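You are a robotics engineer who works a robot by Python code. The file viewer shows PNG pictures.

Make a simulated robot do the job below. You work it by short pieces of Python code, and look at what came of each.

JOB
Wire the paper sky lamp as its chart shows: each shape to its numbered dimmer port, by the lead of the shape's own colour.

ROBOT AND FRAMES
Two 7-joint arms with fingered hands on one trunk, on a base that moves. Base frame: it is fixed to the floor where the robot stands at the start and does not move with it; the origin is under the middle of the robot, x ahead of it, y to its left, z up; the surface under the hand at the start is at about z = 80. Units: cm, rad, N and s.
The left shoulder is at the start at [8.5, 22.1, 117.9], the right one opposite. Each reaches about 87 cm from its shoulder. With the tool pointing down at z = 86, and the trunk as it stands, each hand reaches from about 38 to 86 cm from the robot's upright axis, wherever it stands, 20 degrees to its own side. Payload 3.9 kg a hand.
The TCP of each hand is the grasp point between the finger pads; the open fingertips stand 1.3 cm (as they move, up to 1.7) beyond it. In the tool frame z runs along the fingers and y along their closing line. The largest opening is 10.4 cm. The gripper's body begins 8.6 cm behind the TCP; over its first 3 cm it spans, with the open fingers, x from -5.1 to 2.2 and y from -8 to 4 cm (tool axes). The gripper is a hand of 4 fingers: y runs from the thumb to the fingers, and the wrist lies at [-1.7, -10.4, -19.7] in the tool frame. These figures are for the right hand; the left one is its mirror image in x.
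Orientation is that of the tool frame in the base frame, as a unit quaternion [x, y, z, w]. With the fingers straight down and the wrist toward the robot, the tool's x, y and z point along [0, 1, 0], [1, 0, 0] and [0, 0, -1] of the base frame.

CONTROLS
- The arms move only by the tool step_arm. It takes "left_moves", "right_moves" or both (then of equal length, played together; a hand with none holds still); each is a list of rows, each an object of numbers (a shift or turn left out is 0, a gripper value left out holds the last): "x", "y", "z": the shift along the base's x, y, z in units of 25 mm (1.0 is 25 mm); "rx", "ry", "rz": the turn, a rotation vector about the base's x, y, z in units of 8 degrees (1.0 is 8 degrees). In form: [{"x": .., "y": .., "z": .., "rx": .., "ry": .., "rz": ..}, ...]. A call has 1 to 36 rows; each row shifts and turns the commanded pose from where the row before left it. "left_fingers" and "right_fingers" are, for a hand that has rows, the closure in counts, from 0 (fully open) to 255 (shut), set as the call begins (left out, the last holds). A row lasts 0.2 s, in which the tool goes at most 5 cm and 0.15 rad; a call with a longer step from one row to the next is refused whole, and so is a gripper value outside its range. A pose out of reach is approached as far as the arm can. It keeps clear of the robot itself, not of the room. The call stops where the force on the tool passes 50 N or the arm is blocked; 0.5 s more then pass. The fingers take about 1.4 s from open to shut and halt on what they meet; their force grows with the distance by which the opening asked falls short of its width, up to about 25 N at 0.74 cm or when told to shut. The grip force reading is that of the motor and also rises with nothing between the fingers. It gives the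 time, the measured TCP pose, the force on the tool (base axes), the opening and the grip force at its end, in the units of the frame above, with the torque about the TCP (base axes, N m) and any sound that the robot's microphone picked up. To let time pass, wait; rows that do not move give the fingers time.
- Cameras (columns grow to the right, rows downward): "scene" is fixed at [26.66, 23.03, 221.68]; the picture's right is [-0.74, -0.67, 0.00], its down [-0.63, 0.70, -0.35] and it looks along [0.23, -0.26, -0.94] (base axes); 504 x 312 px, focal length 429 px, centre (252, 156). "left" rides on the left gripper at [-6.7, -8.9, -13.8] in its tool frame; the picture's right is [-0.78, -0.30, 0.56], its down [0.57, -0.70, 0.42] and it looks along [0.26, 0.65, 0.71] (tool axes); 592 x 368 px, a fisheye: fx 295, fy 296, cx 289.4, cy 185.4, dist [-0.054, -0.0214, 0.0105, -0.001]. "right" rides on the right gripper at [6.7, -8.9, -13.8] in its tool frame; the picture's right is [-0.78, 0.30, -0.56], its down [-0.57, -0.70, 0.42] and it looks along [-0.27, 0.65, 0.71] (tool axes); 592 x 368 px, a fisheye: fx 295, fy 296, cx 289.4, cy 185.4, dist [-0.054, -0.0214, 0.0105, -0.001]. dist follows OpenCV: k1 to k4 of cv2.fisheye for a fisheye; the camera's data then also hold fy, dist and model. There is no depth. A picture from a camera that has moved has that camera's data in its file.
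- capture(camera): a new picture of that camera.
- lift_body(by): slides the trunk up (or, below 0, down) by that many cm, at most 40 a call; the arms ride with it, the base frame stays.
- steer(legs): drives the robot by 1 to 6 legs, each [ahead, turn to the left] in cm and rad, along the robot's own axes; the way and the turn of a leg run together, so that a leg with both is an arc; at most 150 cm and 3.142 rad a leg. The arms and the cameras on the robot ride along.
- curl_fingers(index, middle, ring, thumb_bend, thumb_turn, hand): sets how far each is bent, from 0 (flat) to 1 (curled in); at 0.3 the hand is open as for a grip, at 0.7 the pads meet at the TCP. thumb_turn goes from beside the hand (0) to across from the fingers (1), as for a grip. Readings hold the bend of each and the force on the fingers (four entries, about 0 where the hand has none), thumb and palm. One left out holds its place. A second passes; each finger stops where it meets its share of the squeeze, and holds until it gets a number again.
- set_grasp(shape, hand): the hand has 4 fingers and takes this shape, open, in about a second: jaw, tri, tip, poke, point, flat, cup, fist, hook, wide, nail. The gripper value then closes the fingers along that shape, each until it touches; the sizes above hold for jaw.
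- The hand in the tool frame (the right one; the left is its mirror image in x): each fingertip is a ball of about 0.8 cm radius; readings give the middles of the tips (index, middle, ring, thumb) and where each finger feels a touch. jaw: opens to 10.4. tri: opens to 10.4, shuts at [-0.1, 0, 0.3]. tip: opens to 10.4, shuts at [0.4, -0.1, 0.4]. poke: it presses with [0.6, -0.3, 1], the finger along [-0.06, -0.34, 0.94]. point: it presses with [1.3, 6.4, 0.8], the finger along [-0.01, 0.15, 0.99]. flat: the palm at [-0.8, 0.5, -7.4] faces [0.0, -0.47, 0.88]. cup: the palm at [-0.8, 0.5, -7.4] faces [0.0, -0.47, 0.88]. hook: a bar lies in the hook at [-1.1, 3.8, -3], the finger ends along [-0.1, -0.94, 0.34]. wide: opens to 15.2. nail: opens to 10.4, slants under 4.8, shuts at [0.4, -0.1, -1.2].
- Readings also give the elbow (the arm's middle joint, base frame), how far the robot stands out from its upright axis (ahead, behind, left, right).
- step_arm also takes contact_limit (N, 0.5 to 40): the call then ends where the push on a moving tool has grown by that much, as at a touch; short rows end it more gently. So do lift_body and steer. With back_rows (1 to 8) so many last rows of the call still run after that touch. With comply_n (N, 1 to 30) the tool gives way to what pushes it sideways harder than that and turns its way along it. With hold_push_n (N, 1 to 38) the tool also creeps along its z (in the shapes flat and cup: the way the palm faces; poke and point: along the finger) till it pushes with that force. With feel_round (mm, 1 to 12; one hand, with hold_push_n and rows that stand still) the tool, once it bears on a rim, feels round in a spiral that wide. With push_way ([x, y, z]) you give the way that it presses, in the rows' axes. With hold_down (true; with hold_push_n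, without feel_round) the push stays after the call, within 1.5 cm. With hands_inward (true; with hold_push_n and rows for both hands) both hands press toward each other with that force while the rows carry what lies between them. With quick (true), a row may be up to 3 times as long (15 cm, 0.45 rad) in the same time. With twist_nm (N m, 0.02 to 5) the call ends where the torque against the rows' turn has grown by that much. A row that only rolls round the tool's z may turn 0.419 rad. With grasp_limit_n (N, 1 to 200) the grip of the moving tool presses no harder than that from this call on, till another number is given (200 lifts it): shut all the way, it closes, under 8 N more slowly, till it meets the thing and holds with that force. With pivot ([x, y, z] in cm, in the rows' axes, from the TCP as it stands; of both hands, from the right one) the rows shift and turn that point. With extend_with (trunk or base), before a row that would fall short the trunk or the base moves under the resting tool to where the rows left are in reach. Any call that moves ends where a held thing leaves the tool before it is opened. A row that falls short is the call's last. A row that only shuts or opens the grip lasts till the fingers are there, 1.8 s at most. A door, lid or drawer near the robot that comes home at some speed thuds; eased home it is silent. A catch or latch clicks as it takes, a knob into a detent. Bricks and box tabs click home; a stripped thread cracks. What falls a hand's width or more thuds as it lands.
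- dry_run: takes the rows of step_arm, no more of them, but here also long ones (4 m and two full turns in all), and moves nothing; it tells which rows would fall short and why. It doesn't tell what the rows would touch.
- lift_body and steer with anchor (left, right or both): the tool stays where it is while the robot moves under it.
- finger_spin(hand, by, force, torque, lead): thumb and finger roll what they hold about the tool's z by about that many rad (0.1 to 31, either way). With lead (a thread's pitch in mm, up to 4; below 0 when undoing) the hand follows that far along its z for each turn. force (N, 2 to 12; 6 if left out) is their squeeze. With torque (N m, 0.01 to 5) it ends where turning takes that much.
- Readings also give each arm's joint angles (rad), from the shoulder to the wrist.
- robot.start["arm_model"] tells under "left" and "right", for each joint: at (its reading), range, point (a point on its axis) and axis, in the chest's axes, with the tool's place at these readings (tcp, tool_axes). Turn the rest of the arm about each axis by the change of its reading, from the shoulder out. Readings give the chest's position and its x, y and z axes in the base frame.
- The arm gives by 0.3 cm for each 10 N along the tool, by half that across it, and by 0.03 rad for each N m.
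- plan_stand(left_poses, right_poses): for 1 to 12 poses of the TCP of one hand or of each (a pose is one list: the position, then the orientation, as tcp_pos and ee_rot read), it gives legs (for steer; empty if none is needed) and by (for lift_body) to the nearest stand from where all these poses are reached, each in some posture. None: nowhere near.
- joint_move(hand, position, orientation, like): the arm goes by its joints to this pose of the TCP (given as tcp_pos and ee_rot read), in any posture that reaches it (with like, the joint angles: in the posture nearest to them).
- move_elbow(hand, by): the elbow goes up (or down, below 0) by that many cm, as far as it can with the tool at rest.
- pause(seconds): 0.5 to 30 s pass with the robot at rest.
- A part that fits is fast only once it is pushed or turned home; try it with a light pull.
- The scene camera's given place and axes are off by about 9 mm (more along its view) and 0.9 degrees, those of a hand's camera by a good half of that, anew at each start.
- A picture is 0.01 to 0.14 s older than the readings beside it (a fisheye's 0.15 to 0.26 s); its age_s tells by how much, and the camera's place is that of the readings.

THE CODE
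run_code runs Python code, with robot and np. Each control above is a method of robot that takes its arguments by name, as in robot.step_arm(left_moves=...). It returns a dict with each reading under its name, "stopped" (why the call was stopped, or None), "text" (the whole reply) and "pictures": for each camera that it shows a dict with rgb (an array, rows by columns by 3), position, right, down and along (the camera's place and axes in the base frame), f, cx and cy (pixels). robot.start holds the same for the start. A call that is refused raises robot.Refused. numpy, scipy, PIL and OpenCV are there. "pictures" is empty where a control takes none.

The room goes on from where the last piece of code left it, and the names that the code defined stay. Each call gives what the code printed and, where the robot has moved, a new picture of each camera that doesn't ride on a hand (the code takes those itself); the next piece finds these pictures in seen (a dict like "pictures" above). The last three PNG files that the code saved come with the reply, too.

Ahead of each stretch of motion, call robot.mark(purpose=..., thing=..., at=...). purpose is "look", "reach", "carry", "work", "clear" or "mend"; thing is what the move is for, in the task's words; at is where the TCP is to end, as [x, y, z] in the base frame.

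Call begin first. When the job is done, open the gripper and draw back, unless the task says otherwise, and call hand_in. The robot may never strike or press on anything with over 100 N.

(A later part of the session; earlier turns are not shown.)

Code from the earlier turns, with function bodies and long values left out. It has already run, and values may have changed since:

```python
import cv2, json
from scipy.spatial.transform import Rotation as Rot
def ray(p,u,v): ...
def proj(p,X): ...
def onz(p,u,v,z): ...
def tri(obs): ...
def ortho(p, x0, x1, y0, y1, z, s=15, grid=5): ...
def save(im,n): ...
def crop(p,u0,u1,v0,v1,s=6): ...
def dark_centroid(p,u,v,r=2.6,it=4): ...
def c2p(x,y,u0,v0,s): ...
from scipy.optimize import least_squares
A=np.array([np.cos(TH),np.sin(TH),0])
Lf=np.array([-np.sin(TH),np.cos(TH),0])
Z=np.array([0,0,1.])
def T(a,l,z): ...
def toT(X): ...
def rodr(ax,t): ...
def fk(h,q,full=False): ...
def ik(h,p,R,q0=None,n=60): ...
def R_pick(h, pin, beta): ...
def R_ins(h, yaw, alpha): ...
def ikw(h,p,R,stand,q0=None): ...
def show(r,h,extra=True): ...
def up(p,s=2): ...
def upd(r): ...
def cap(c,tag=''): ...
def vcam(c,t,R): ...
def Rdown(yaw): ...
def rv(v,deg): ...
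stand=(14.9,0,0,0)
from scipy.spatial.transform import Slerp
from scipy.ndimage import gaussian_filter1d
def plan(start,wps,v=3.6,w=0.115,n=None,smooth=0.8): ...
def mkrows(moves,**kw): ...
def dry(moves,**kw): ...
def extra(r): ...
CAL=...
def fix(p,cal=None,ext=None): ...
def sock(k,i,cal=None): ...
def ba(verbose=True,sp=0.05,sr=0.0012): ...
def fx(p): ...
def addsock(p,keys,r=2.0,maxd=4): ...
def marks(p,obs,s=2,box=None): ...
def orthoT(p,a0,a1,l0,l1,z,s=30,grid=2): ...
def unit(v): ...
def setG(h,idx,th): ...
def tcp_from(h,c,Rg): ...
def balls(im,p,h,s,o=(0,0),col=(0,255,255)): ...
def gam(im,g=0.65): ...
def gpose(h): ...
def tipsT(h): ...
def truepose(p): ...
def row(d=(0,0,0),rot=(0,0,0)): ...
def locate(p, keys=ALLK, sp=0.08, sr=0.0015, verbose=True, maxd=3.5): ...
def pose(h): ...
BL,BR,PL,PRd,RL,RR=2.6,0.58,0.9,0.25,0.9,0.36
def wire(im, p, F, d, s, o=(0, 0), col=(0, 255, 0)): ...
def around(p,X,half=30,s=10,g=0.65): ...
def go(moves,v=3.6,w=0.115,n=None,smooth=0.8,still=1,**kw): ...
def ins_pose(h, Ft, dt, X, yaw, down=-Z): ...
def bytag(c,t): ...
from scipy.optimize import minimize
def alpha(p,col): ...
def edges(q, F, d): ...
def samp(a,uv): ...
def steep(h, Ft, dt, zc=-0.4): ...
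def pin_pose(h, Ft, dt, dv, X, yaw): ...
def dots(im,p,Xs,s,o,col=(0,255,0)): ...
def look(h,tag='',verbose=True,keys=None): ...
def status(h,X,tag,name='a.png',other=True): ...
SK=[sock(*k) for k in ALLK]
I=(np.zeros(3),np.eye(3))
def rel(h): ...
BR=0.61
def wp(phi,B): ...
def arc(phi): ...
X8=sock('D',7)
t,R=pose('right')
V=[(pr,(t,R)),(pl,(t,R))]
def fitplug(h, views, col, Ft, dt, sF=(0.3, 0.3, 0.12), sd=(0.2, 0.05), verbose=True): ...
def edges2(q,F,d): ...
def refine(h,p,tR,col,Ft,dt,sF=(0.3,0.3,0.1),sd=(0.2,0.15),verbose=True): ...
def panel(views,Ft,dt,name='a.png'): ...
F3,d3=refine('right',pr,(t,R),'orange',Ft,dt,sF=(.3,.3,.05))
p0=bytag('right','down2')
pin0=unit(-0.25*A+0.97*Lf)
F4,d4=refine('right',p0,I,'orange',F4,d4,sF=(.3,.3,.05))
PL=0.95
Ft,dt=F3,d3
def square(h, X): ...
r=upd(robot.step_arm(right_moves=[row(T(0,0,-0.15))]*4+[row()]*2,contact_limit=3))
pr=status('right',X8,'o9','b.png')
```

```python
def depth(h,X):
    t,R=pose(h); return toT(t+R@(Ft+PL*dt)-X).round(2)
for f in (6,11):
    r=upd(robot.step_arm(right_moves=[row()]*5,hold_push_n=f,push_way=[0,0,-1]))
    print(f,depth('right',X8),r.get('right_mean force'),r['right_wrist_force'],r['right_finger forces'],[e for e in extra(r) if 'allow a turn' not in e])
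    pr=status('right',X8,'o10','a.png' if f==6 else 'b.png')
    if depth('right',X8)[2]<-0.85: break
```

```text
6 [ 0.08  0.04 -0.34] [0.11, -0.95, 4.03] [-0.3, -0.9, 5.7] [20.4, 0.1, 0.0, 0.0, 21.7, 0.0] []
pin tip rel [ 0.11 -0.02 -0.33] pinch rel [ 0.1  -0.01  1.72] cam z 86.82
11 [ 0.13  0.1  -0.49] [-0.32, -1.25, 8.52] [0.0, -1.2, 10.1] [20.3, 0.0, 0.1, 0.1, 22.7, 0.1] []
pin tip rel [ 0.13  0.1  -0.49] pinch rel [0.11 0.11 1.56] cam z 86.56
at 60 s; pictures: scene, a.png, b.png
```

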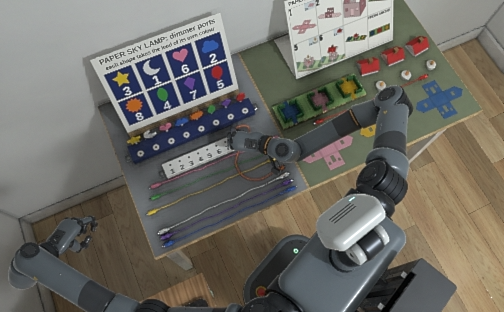

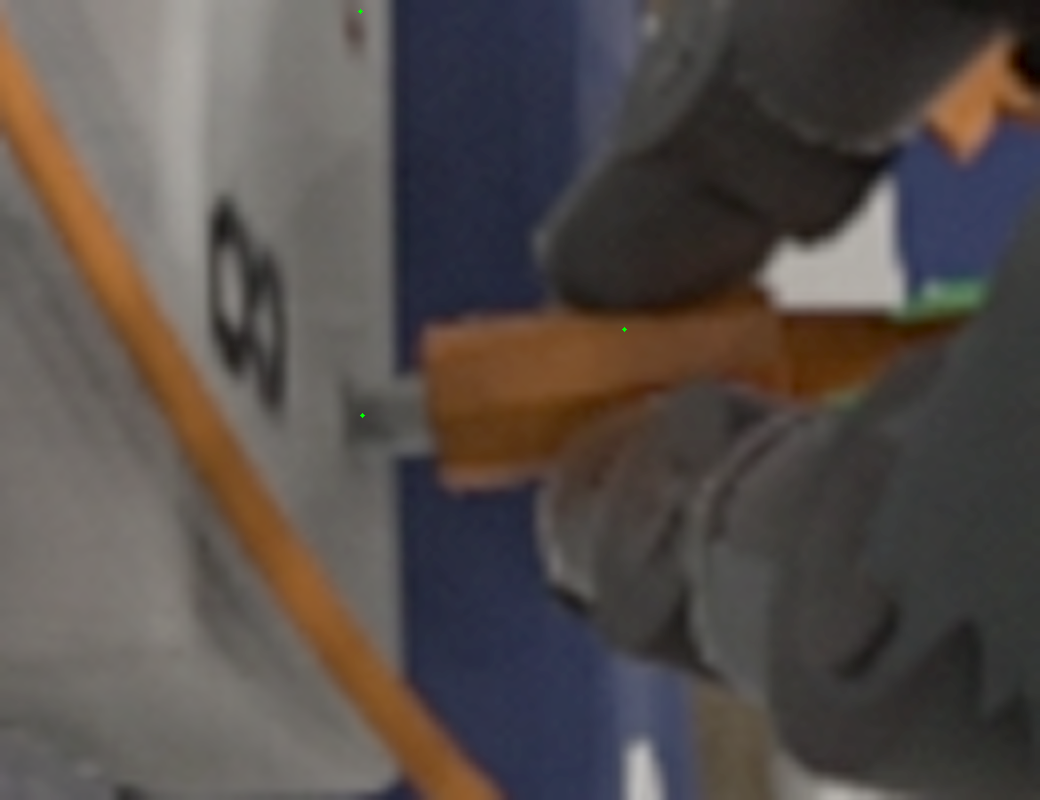

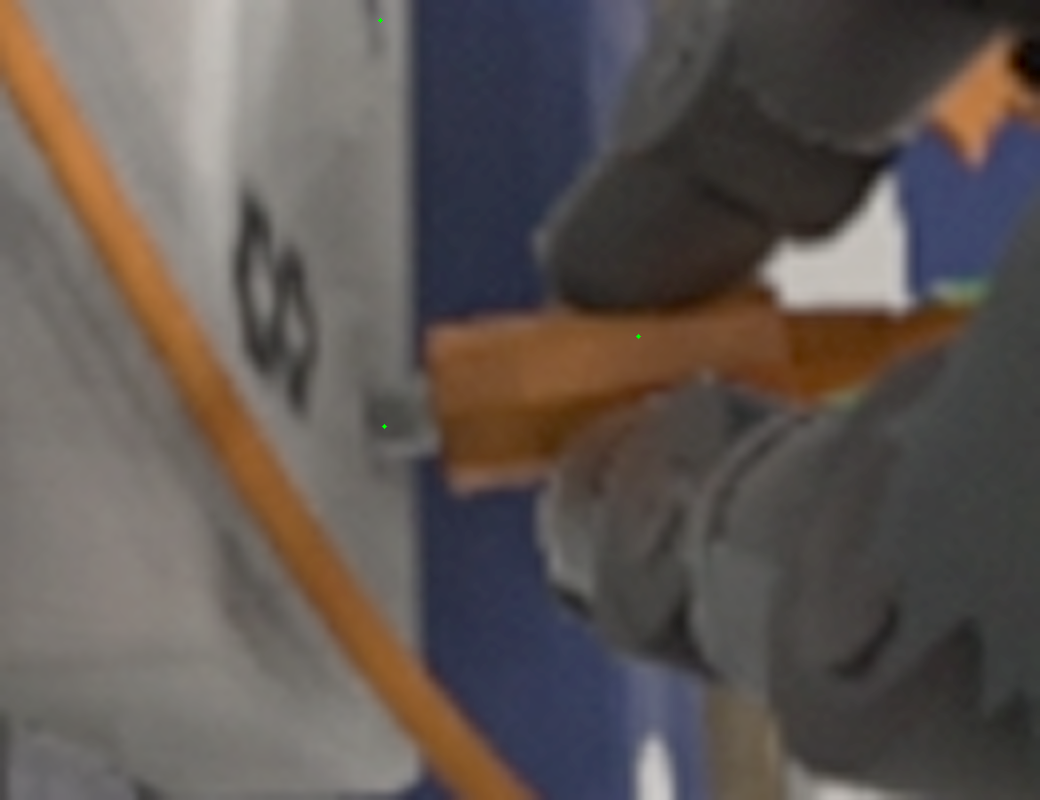

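```python
r=upd(robot.step_arm(right_moves=[row()]*7,hold_push_n=18,push_way=[0,0,-1]))
print(depth('right',X8),r.get('right_mean force'),r['right_wrist_force'],r['right_finger forces'],r['right_touch'],[e for e in extra(r) if 'allow a turn' not in e])
pr=status('right',X8,'o11','b.png')
```

```text
[-0.02  0.02 -0.61] [-0.9, -1.91, 16.11] [-1.8, -1.5, 17.2] [20.8, 0.0, 0.0, 0.0, 24.9, 0.0] [[0.62, 0.42, 0.36], None, None, [0.12, -0.56, 0.19]] []
pin tip rel [-0.    0.09 -0.62] pinch rel [-0.03  0.09  1.43] cam z 86.30
at 62 s; pictures: scene, b.png
```

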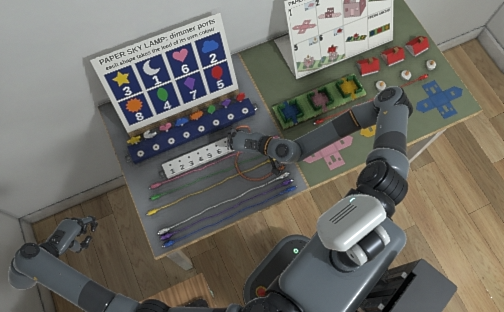

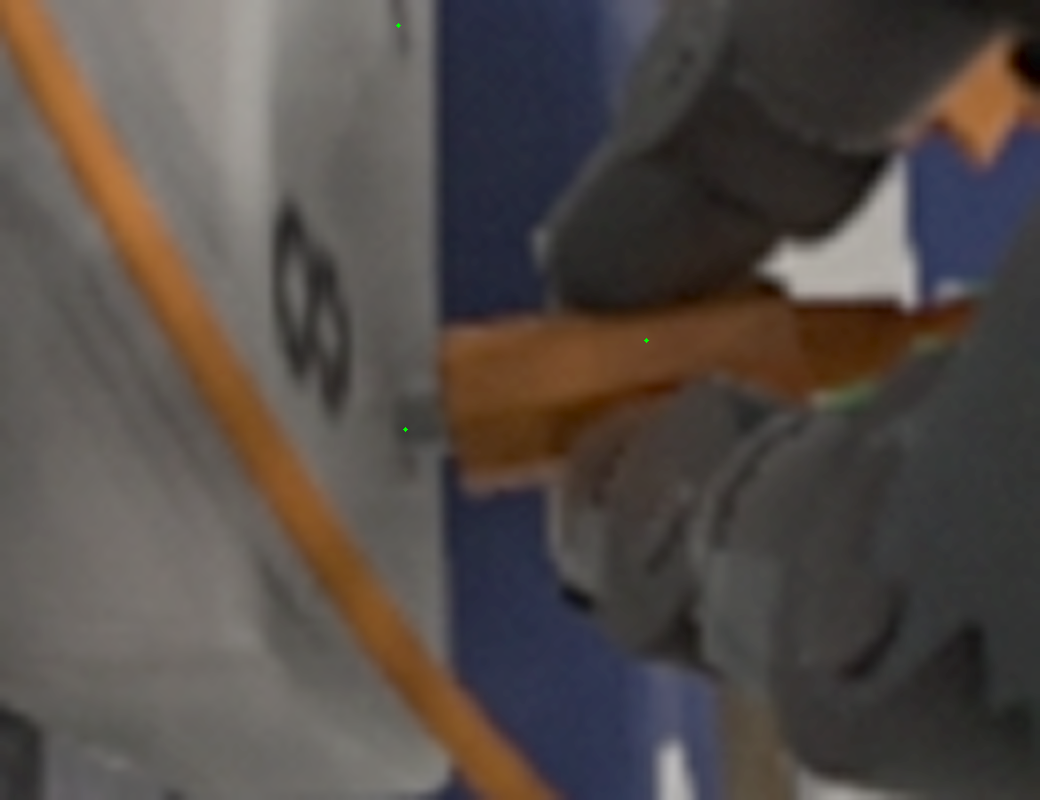

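```python
pl=look('left','o11'); t,R=pose('right'); V=[(pr,(t,R)),(pl,(t,R))]
F3,d3=fitplug('right',V[:1],'orange',Ft-0.15*dt,dt,sF=(.3,.3,.05),sd=(.2,.025))
F3,d3=refine('right',pr,(t,R),'orange',F3,d3,sF=(.3,.3,.05))
print(toT(R@d3).round(3),'front rel',toT(t+R@F3-X8).round(2),'tip rel',toT(t+R@(F3+PL*d3)-X8).round(2)); panel(V,F3,d3)
print(r['right_wrist_torque'],r['right_fingertips'])
a,o,s=around(pr,X8,25,20,0.5); a=wire(a,pr,X8+0.4*Z,-Z,s,o,(0,255,255)); save(a,'b.png')
```

```text
located left ['L0', 'L1', 'D0', 'D1', 'D2', 'D3', 'D4'] max 0.21 [ 0.069 -0.053  0.026 -0.     0.     0.001]
fit [ 0.011 -0.017  0.007 -0.011 -0.001] Ft [ 1.21 -0.72  1.1 ] dt [ 0.673 -0.32   0.668] cost -13.3
refine [-0.     0.032  0.    -0.02   0.018 -0.072] n [16, 12, 0] med 2.09
[ 0.018  0.035 -0.999] front rel [0.   0.12 0.47] tip rel [ 0.02  0.15 -0.48]
[-0.04, 0.01, -0.01] [[0.73, 0.74, 0.38], [-1.07, -0.3, -5.65], [-3.0, -0.42, -6.4], [-0.17, -1.08, 0.22]]
at 62 s; pictures: a.png, b.png
```

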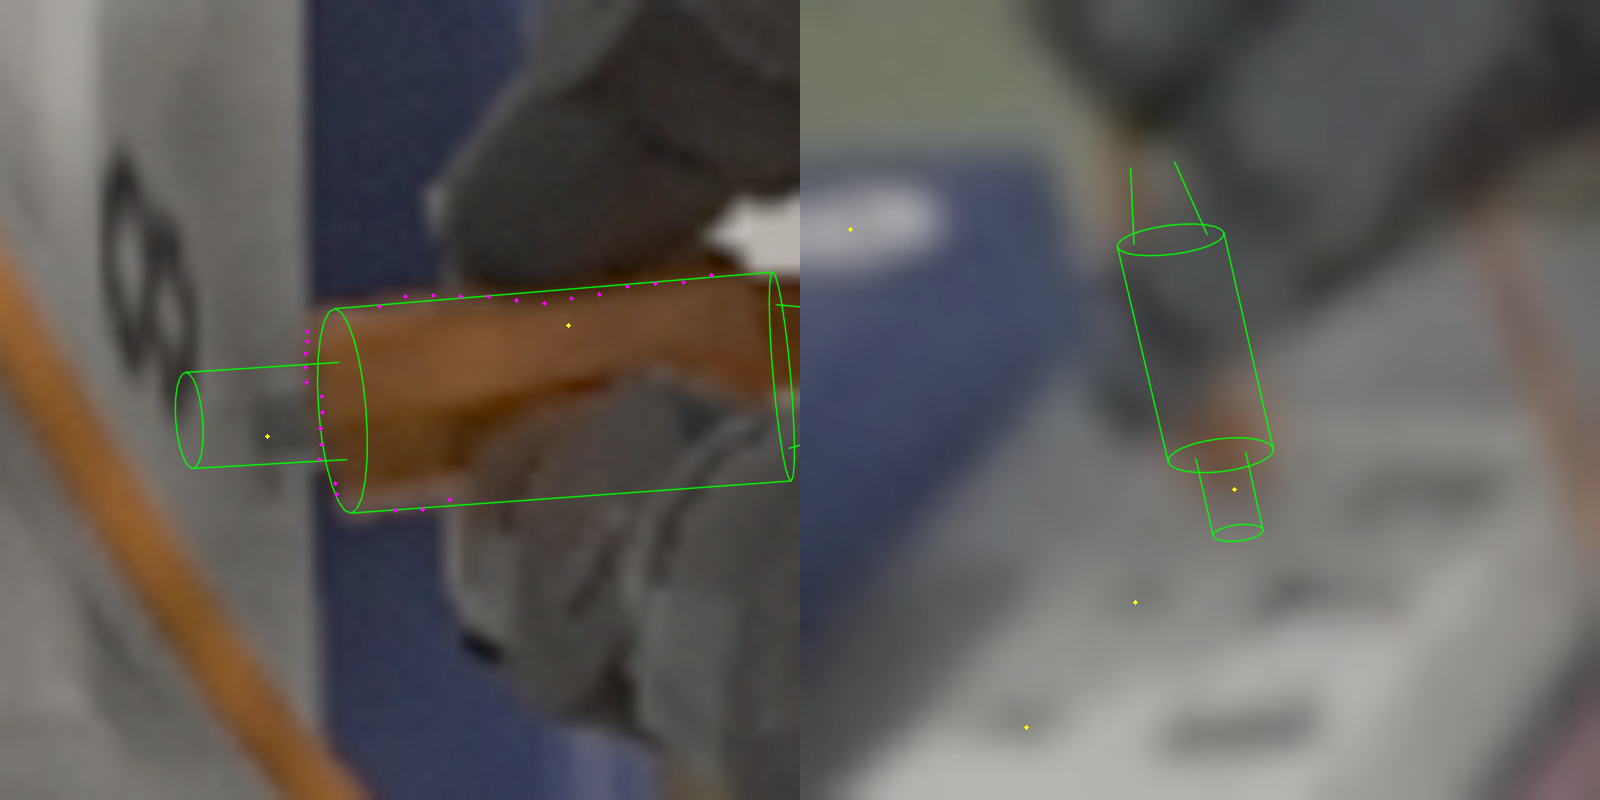

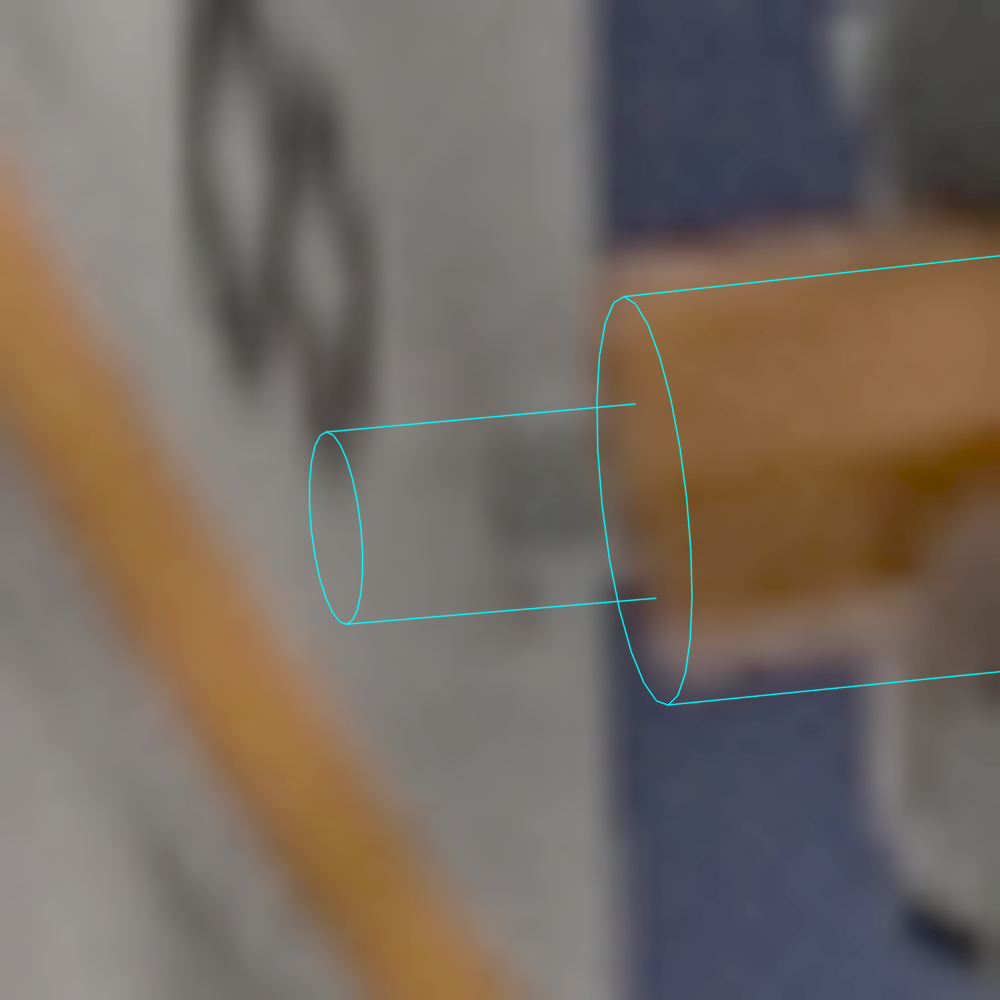

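```python
Ft,dt=F3,d3
def FT(r,h):
    m=r.get(h+'_mean force'); return 'F',toT(np.array(r[h+'_wrist_force'])).round(1).tolist(),'mean',None if m is None else toT(np.array(m)).round(1).tolist()
def ex(r): return [e for e in extra(r) if 'allow a turn' not in e]
r=upd(robot.step_arm(right_moves=[row(T(0,-0.07,0))]*2+[row()]*4,hold_push_n=17,push_way=[0,0,-1]))
print(depth('right',X8),FT(r,'right'),r['right_finger forces'],r['right_touch'],ex(r))
pr=status('right',X8,'o12','b.png')
```

```text
[-0.09  0.03 -0.92] ('F', [-1.1, -3.1, 17.2], 'mean', [-0.6, -2.5, 14.5]) [22.0, 0.0, 0.0, 0.1, 25.4, 0.0] [[0.63, 0.33, 0.44], None, None, [0.24, -0.69, 0.29]] ['heard: snap']
pin tip rel [-0.02 -0.03 -0.85] pinch rel [-0.05 -0.1   1.2 ] cam z 86.05
at 63 s; pictures: scene, b.png
```

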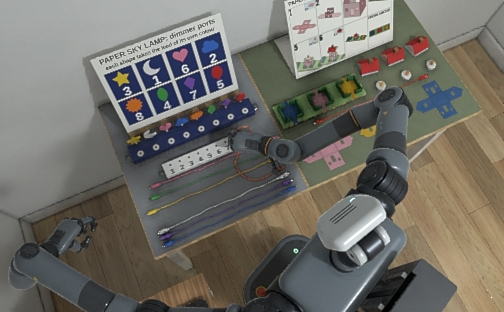

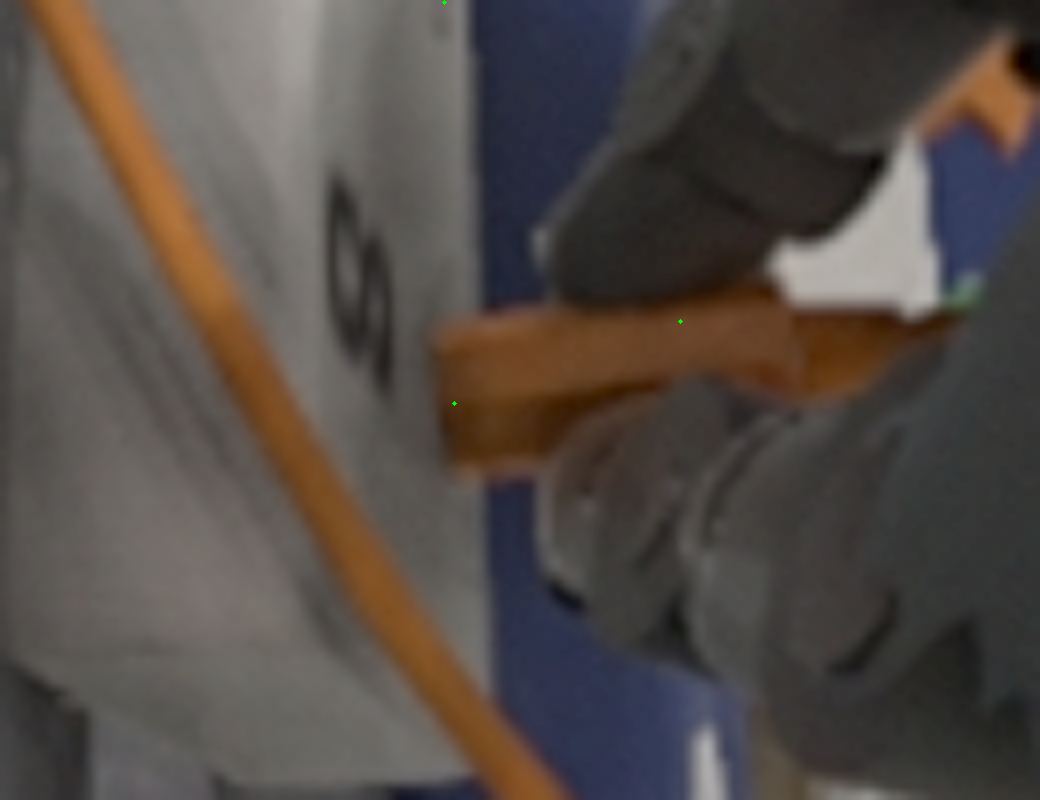

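```python
r=upd(robot.step_arm(right_moves=[row(T(0,0,0.2)),row(T(0,0,0.2))]+[row()]*4,hold_push_n=3,push_way=[0,0,1]))
print(depth('right',X8),FT(r,'right'),r['right_finger forces'],ex(r))
pr=status('right',X8,'o13','b.png')
```

```text
[-0.   -0.1  -0.41] ('F', [-0.0, -2.2, -4.6], 'mean', [0.1, -2.8, -6.2]) [19.1, 0.0, 0.1, 0.1, 22.0, 0.1] []
pin tip rel [ 0.04 -0.15 -0.35] pinch rel [ 0.03 -0.2   1.7 ] cam z 86.83
at 65 s; pictures: scene, b.png
```

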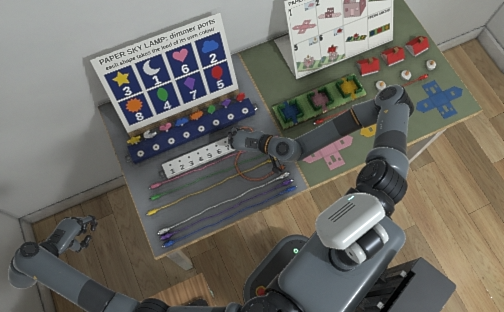

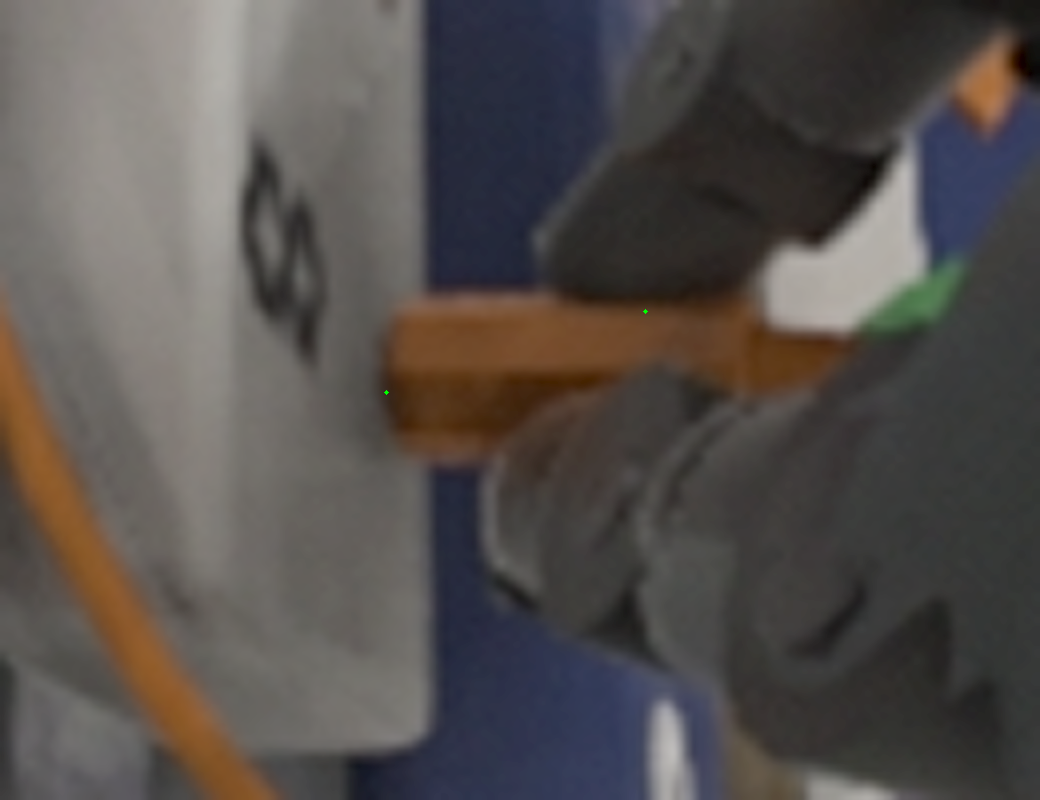

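```python
r=upd(robot.step_arm(right_moves=[row(T(0,0.03,-0.17))]*2+[row()]))
print(depth('right',X8),FT(r,'right'),r['right_finger forces'],ex(r))
t,R=pose('right')
back=(t+T(-3.5,-0.3,2.2),R)
robot.mark(purpose='clear',thing='plug of the orange lead',at=back[0].round(1).tolist())
r=upd(robot.step_arm(right_moves=[row()],right_fingers=205)); print(r['right_gripper_width'],r['right_finger forces'],FT(r,'right'),ex(r))
r=go({'right':[back]},v=1.2,still=2)
pr=look('right','rel8'); pl=look('left','rel8'); ps=cap('scene')
V=[(pr,I),(pl,I)]; panel(V,X8,-Z); save(gam(up(pr)),'b.png'); save(gam(crop(ps,130,330,80,240,6),0.8),'c.png')
```

```text
[ 0.04 -0.07 -0.42] ('F', [-0.0, -2.7, 0.3], 'mean', None) [18.5, 0.0, 0.0, 0.1, 22.3, 0.0] []
2.01 [0.0, 0.0, 0.0, 0.0, 0.1, 0.0] ('F', [0.3, 0.5, 0.6], 'mean', [-0.1, -1.1, 0.6]) []
right rows 8 err [-0.05 -0.11  0.19] rot 0.005 w 2.01 ff [0.0, 0.1, 0.0, 0.0, 0.0, 0.0] F [0.3, -0.1, -0.5]
located right ['D2', 'D3', 'D4', 'D5', 'D6'] max 0.37 [ 0.024  0.034  0.12  -0.001  0.001  0.001]
located left ['L0', 'L1', 'D0', 'D1', 'D2', 'D3', 'D4'] max 0.12 [ 0.108  0.015 -0.001 -0.     0.002  0.   ]
at 69 s; pictures: scene, a.png, b.png, c.png
```

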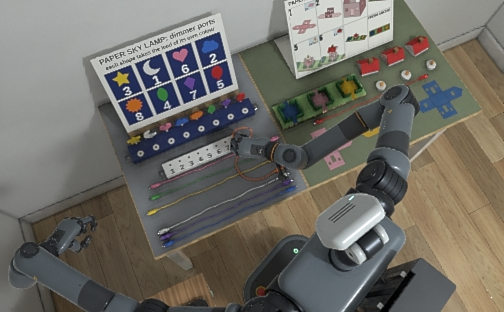

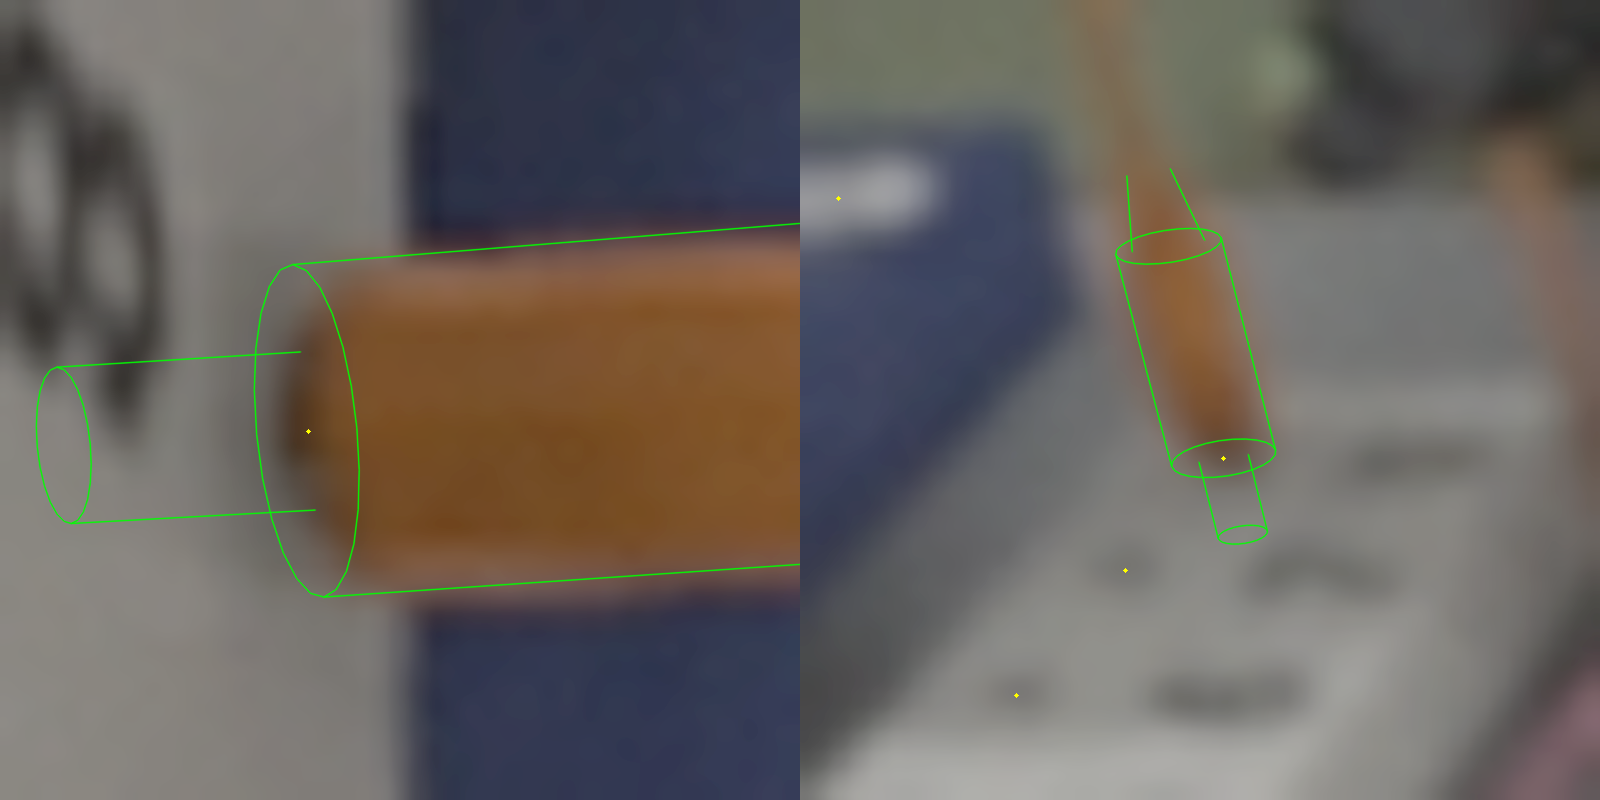

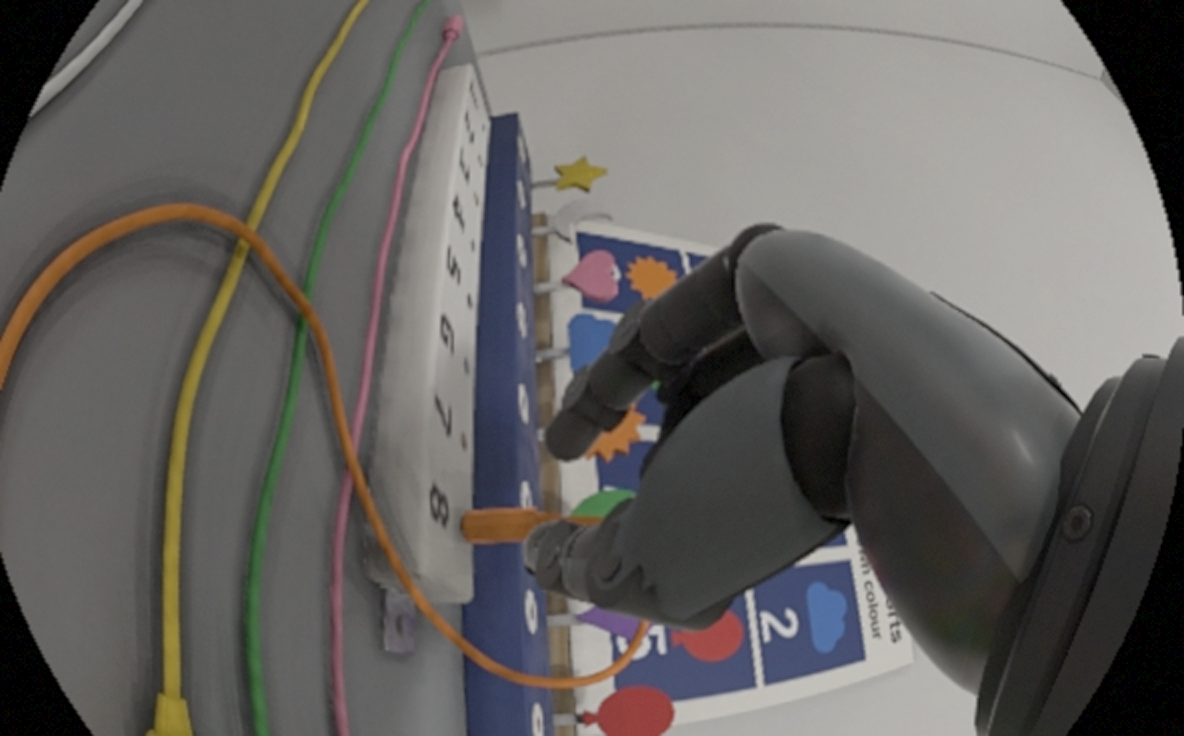

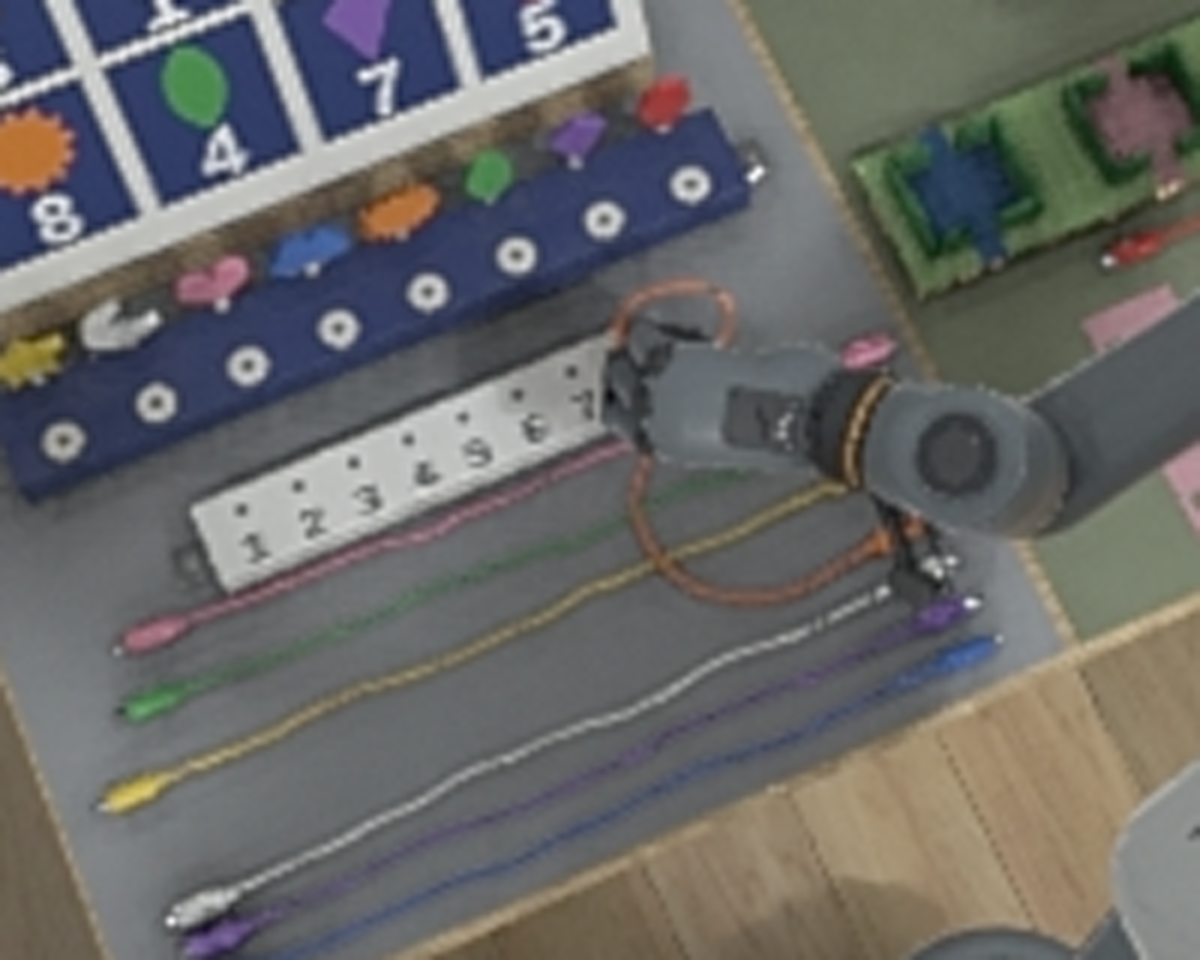

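```python
ims=[]
for tag in ('o12','o13','rel8'):
    p=bytag('right',tag); a,o,s=around(p,X8+1.0*Z,38,7,0.55); a=wire(a,p,X8,-Z,s,o); 
    ed=proj(fx(p),np.array([T(72.38,l,CAL['D'][2]) for l in (9,14)])); cv2.polylines(a,[np.round((ed-o+.5)*s-.5).astype(np.int32)],False,(255,255,0),1)
    ed=proj(fx(p),np.array([T(67.62,l,CAL['D'][2]) for l in (9,14)])); cv2.polylines(a,[np.round((ed-o+.5)*s-.5).astype(np.int32)],False,(255,255,0),1)
    ims.append(a)
save(np.concatenate(ims,1),'a.png')
a,o,s=around(pr,X8+1.3*Z,28,18,0.55); save(a,'b.png')
```

```text
at 69 s; pictures: a.png, b.png
```

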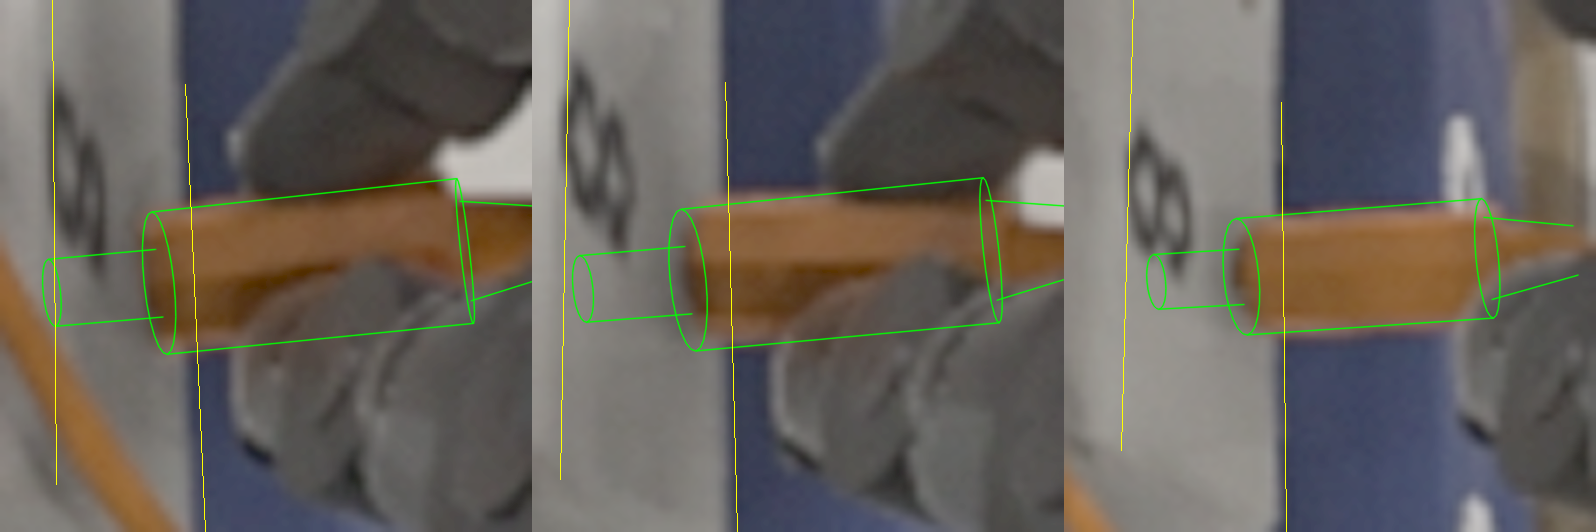

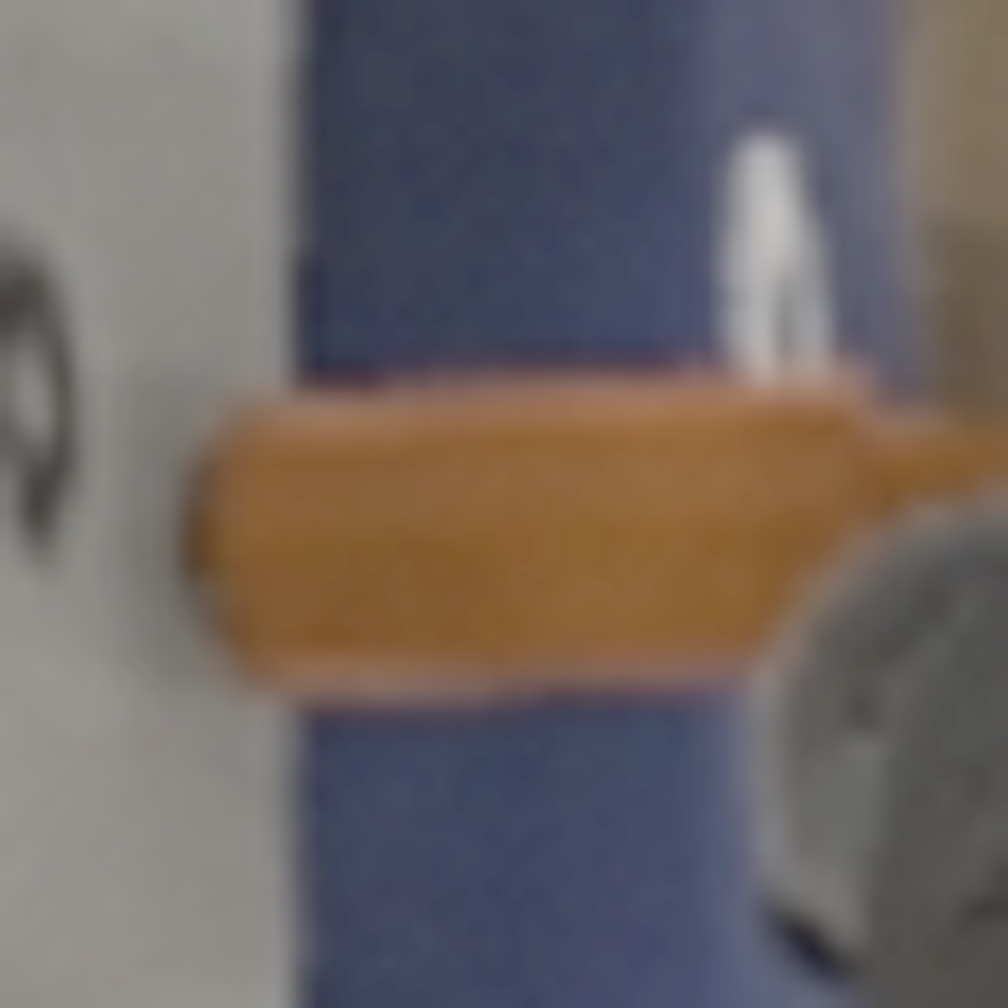

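```python
ZT=80.1
pa=bytag('right','down'); pb=bytag('left','park2'); pc=bytag('right','reopen')
for p in (pa,pb,pc): locate(p,verbose=False)
ims=[gam(orthoT(p,43,62,42,54,ZT,45,1)) for p in (pa,pb,pl)]
save(np.concatenate(ims,1),'a.png')
for l in (45,51.7):
    G=tcp_from('right',T(49.4,l,80.6),R_pick('right',Lf,35)); print(ikw('right',*G,stand)[:3])
```

```text
(array([ 0.57673843, -0.08334192, -1.25414348,  1.42680574, -0.22926711,
       -1.49893452,  2.36622874]), np.float64(5.0833383685205825e-14), np.float64(0.31808808136684413))
(array([ 0.88958499, -0.21776767, -1.3731442 ,  1.11961718,  0.05353379,
       -1.41151029,  2.54790684]), np.float64(1.9201446752406716e-14), np.float64(0.1836623265267474))
at 69 s; pictures: a.png
```

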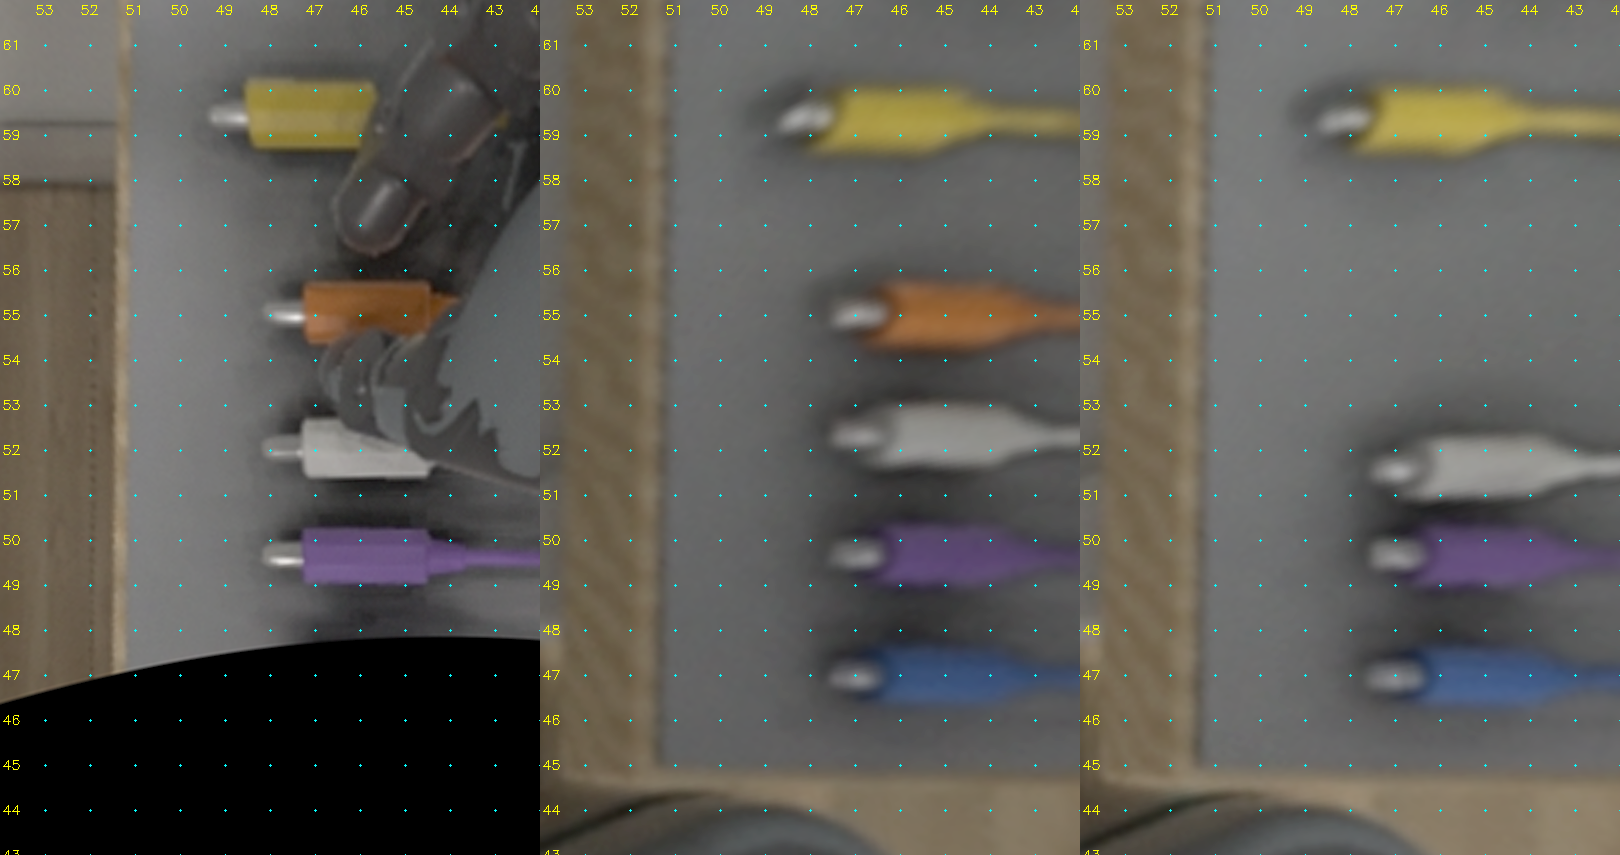

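```python
ZA=80.68
def flatfit(col,a,l,pinT,pics,verbose=True):
    d=unit(T(*pinT,0)); F=T(a,l,ZA)+1.3*d; V=[(p,I) for p in pics]
    b1=np.cross(Z,d); data=[(fx(p),cv2.resize(alpha(p,col),None,fx=4,fy=4,interpolation=cv2.INTER_CUBIC)) for p in pics]
    def un(x): dd=unit(d+x[2]*b1); return F-1.3*d+x[0]*d+x[1]*b1+1.3*dd,dd
    def cost(x,w):
        F_,d_=un(x); s=0
        for q,al in data:
            uv,n=edges(q,F_,d_); ww=w*min(1,max(0.5,20/np.linalg.norm(F_-q['position'])))
            s-=np.sum(np.clip(samp(al,(uv-ww*n)*4+1.5)-samp(al,(uv+ww*n)*4+1.5),-0.1,None))
        return 2*s+0.5*np.sum((x/[.6,.6,.3])**2)
    x=np.zeros(3)
    for w in (4,2,1): x=minimize(cost,x,args=(w,),method='Nelder-Mead',options=dict(initial_simplex=np.vstack([x,x+np.diag([.06,.06,.03])*w]),xatol=3e-3,fatol=3e-3)).x
    F_,d_=un(x)
    if verbose: print(col,'centre',toT(F_-1.3*d_).round(2),'dir',toT(d_).round(3),'cost %.1f'%cost(x,1))
    return F_-1.3*d_,d_
PLUG={}
for col,a,l in [('purple',49.5,45.8),('blue',46.8,45.8),('white',51.4,45.8),('yellow',58.9,47),('green',63.3,44.1),('pink',67,42.8)]:
    PLUG[col]=flatfit(col,a,l,(0,1),[pl]+([pa] if col in('purple','yellow','pink') else []))
setG('right',[0.72,0.85,0.40],[-0.08,-1.15,0.25]); setG('left',[-0.72,0.85,0.40],[0.08,-1.15,0.25])
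c,pin=PLUG['purple']; Rg=R_pick('right',pin,33)
G0=tcp_from('right',c-0.8*pin+2.2*Z,Rg); G1=tcp_from('right',T(49.5,52.0,80.5),Rg)
t,R=pose('right')
Rm=Slerp([0,1],Rot.from_matrix([R,G0[1]]))
way=[(t+T(-3,2,5),Rm(0.1).as_matrix()),(T(54,34,91),Rm(0.75).as_matrix()),(G0[0]+3*Z-1*pin,G0[1]),G0]
dry({'right':way+[G1]})
```

```text
purple centre [49.58 45.81 80.68] dir [0.01 1.   0.  ] cost -39.5
blue centre [46.93 45.73 80.68] dir [0.011 1.    0.   ] cost -13.5
white centre [51.47 45.75 80.68] dir [-0.035  0.999  0.   ] cost -14.9
yellow centre [59.01 47.   80.68] dir [0.001 1.    0.   ] cost -49.1
green centre [63.37 43.83 80.68] dir [-0.008  1.     0.   ] cost -10.6
pink centre [67.11 42.83 80.68] dir [0.046 0.999 0.   ] cost -41.0
every row is in reach
right fingertips at the last pose, as now bent (base frame): [[67.6, 27.3, 80.3], [63.4, 25.4, 83.8], [61.8, 24.2, 83.5], [64.5, 29.3, 80.5]]
at 69 s; pictures: scene
```

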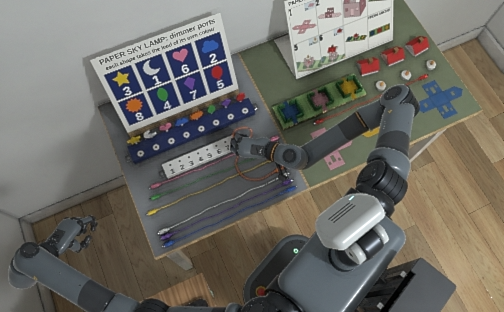

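```python
setG('right',[0.73,0.74,0.38],[-0.13,-1.15,0.22]); setG('left',[-0.73,0.74,0.38],[0.13,-1.15,0.22])
c,pin=PLUG['purple']; Rg=R_pick('right',pin,33)
G0=tcp_from('right',c-0.85*pin+1.7*Z,Rg)
Rm=Slerp([0,1],Rot.from_matrix([R,G0[1]]))
way=[(t+T(-3,2,5),Rm(0.1).as_matrix()),(T(54,34,91),Rm(0.75).as_matrix()),(G0[0]+3*Z-1*pin,G0[1]),G0]
robot.mark(purpose='reach',thing='plug of the purple lead',at=G0[0].round(1).tolist())
r=go({'right':way},still=2,right_fingers=247)
pr=look('right','p1'); pl=look('left','p1'); print(tipsT('right').round(2)); show(r,'right')
def two(X,name='a.png',h='right',extra=None):
    own,oth=(pr,pl) if h=='right' else (pl,pr)
    a,o,s=around(own,X,50,8); a=balls(a,own,h,s,o)
    if extra: wire(a,own,*extra,s,o)
    b,o,s=around(oth,X,40,10); b=balls(b,oth,h,s,o)
    if extra: wire(b,oth,*extra,s,o)
    save(np.concatenate([a,b],1),name)
two(c,extra=(c+1.3*pin,pin))
```

```text
right rows 23 err [-0.09  0.22 -0.14] rot 0.004 w 0.35 ff [0.0, 0.1, 0.0, 0.1, 0.0, 0.1] F [-0.3, 0.1, -0.3]
located right ['L0', 'L1', 'L2', 'L3', 'L4', 'L5', 'L6', 'D0', 'D1', 'D2', 'D3', 'D4', 'D5', 'D6'] max 0.35 [-0.044 -0.079 -0.002  0.002  0.    -0.001]
located left ['L0', 'L1', 'D0', 'D1', 'D2', 'D3', 'D4', 'D5'] max 0.28 [ 0.156  0.021  0.026 -0.001  0.001  0.   ]
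[[50.54 45.05 82.36]
 [48.27 41.36 85.77]
 [47.2  39.65 85.51]
 [48.66 45.14 82.37]]
t 73.3 stopped None
right tcp [63.13 21.59 82.3 ] T [49.52 44.72 82.3 ] F [-0.3, 0.1, -0.3] M [0.01, 0.02, -0.05] w 0.35 gf 0.0
 bend [0.7, 0.93, 0.95, 0.68, 1.0] ff [0.0, 0.1, 0.0, 0.1, 0.0, 0.1] tips [[0.76, 0.79, 0.4], [-1.16, -0.38, -4.63], [-3.02, -0.63, -5.42], [0.04, -0.95, 0.29]] 
 q [0.745, -0.084, -1.304, 1.438, -0.012, -1.656, 2.532] elb [41.59, -14.63, 96.18]
at 73 s; pictures: scene, a.png
```

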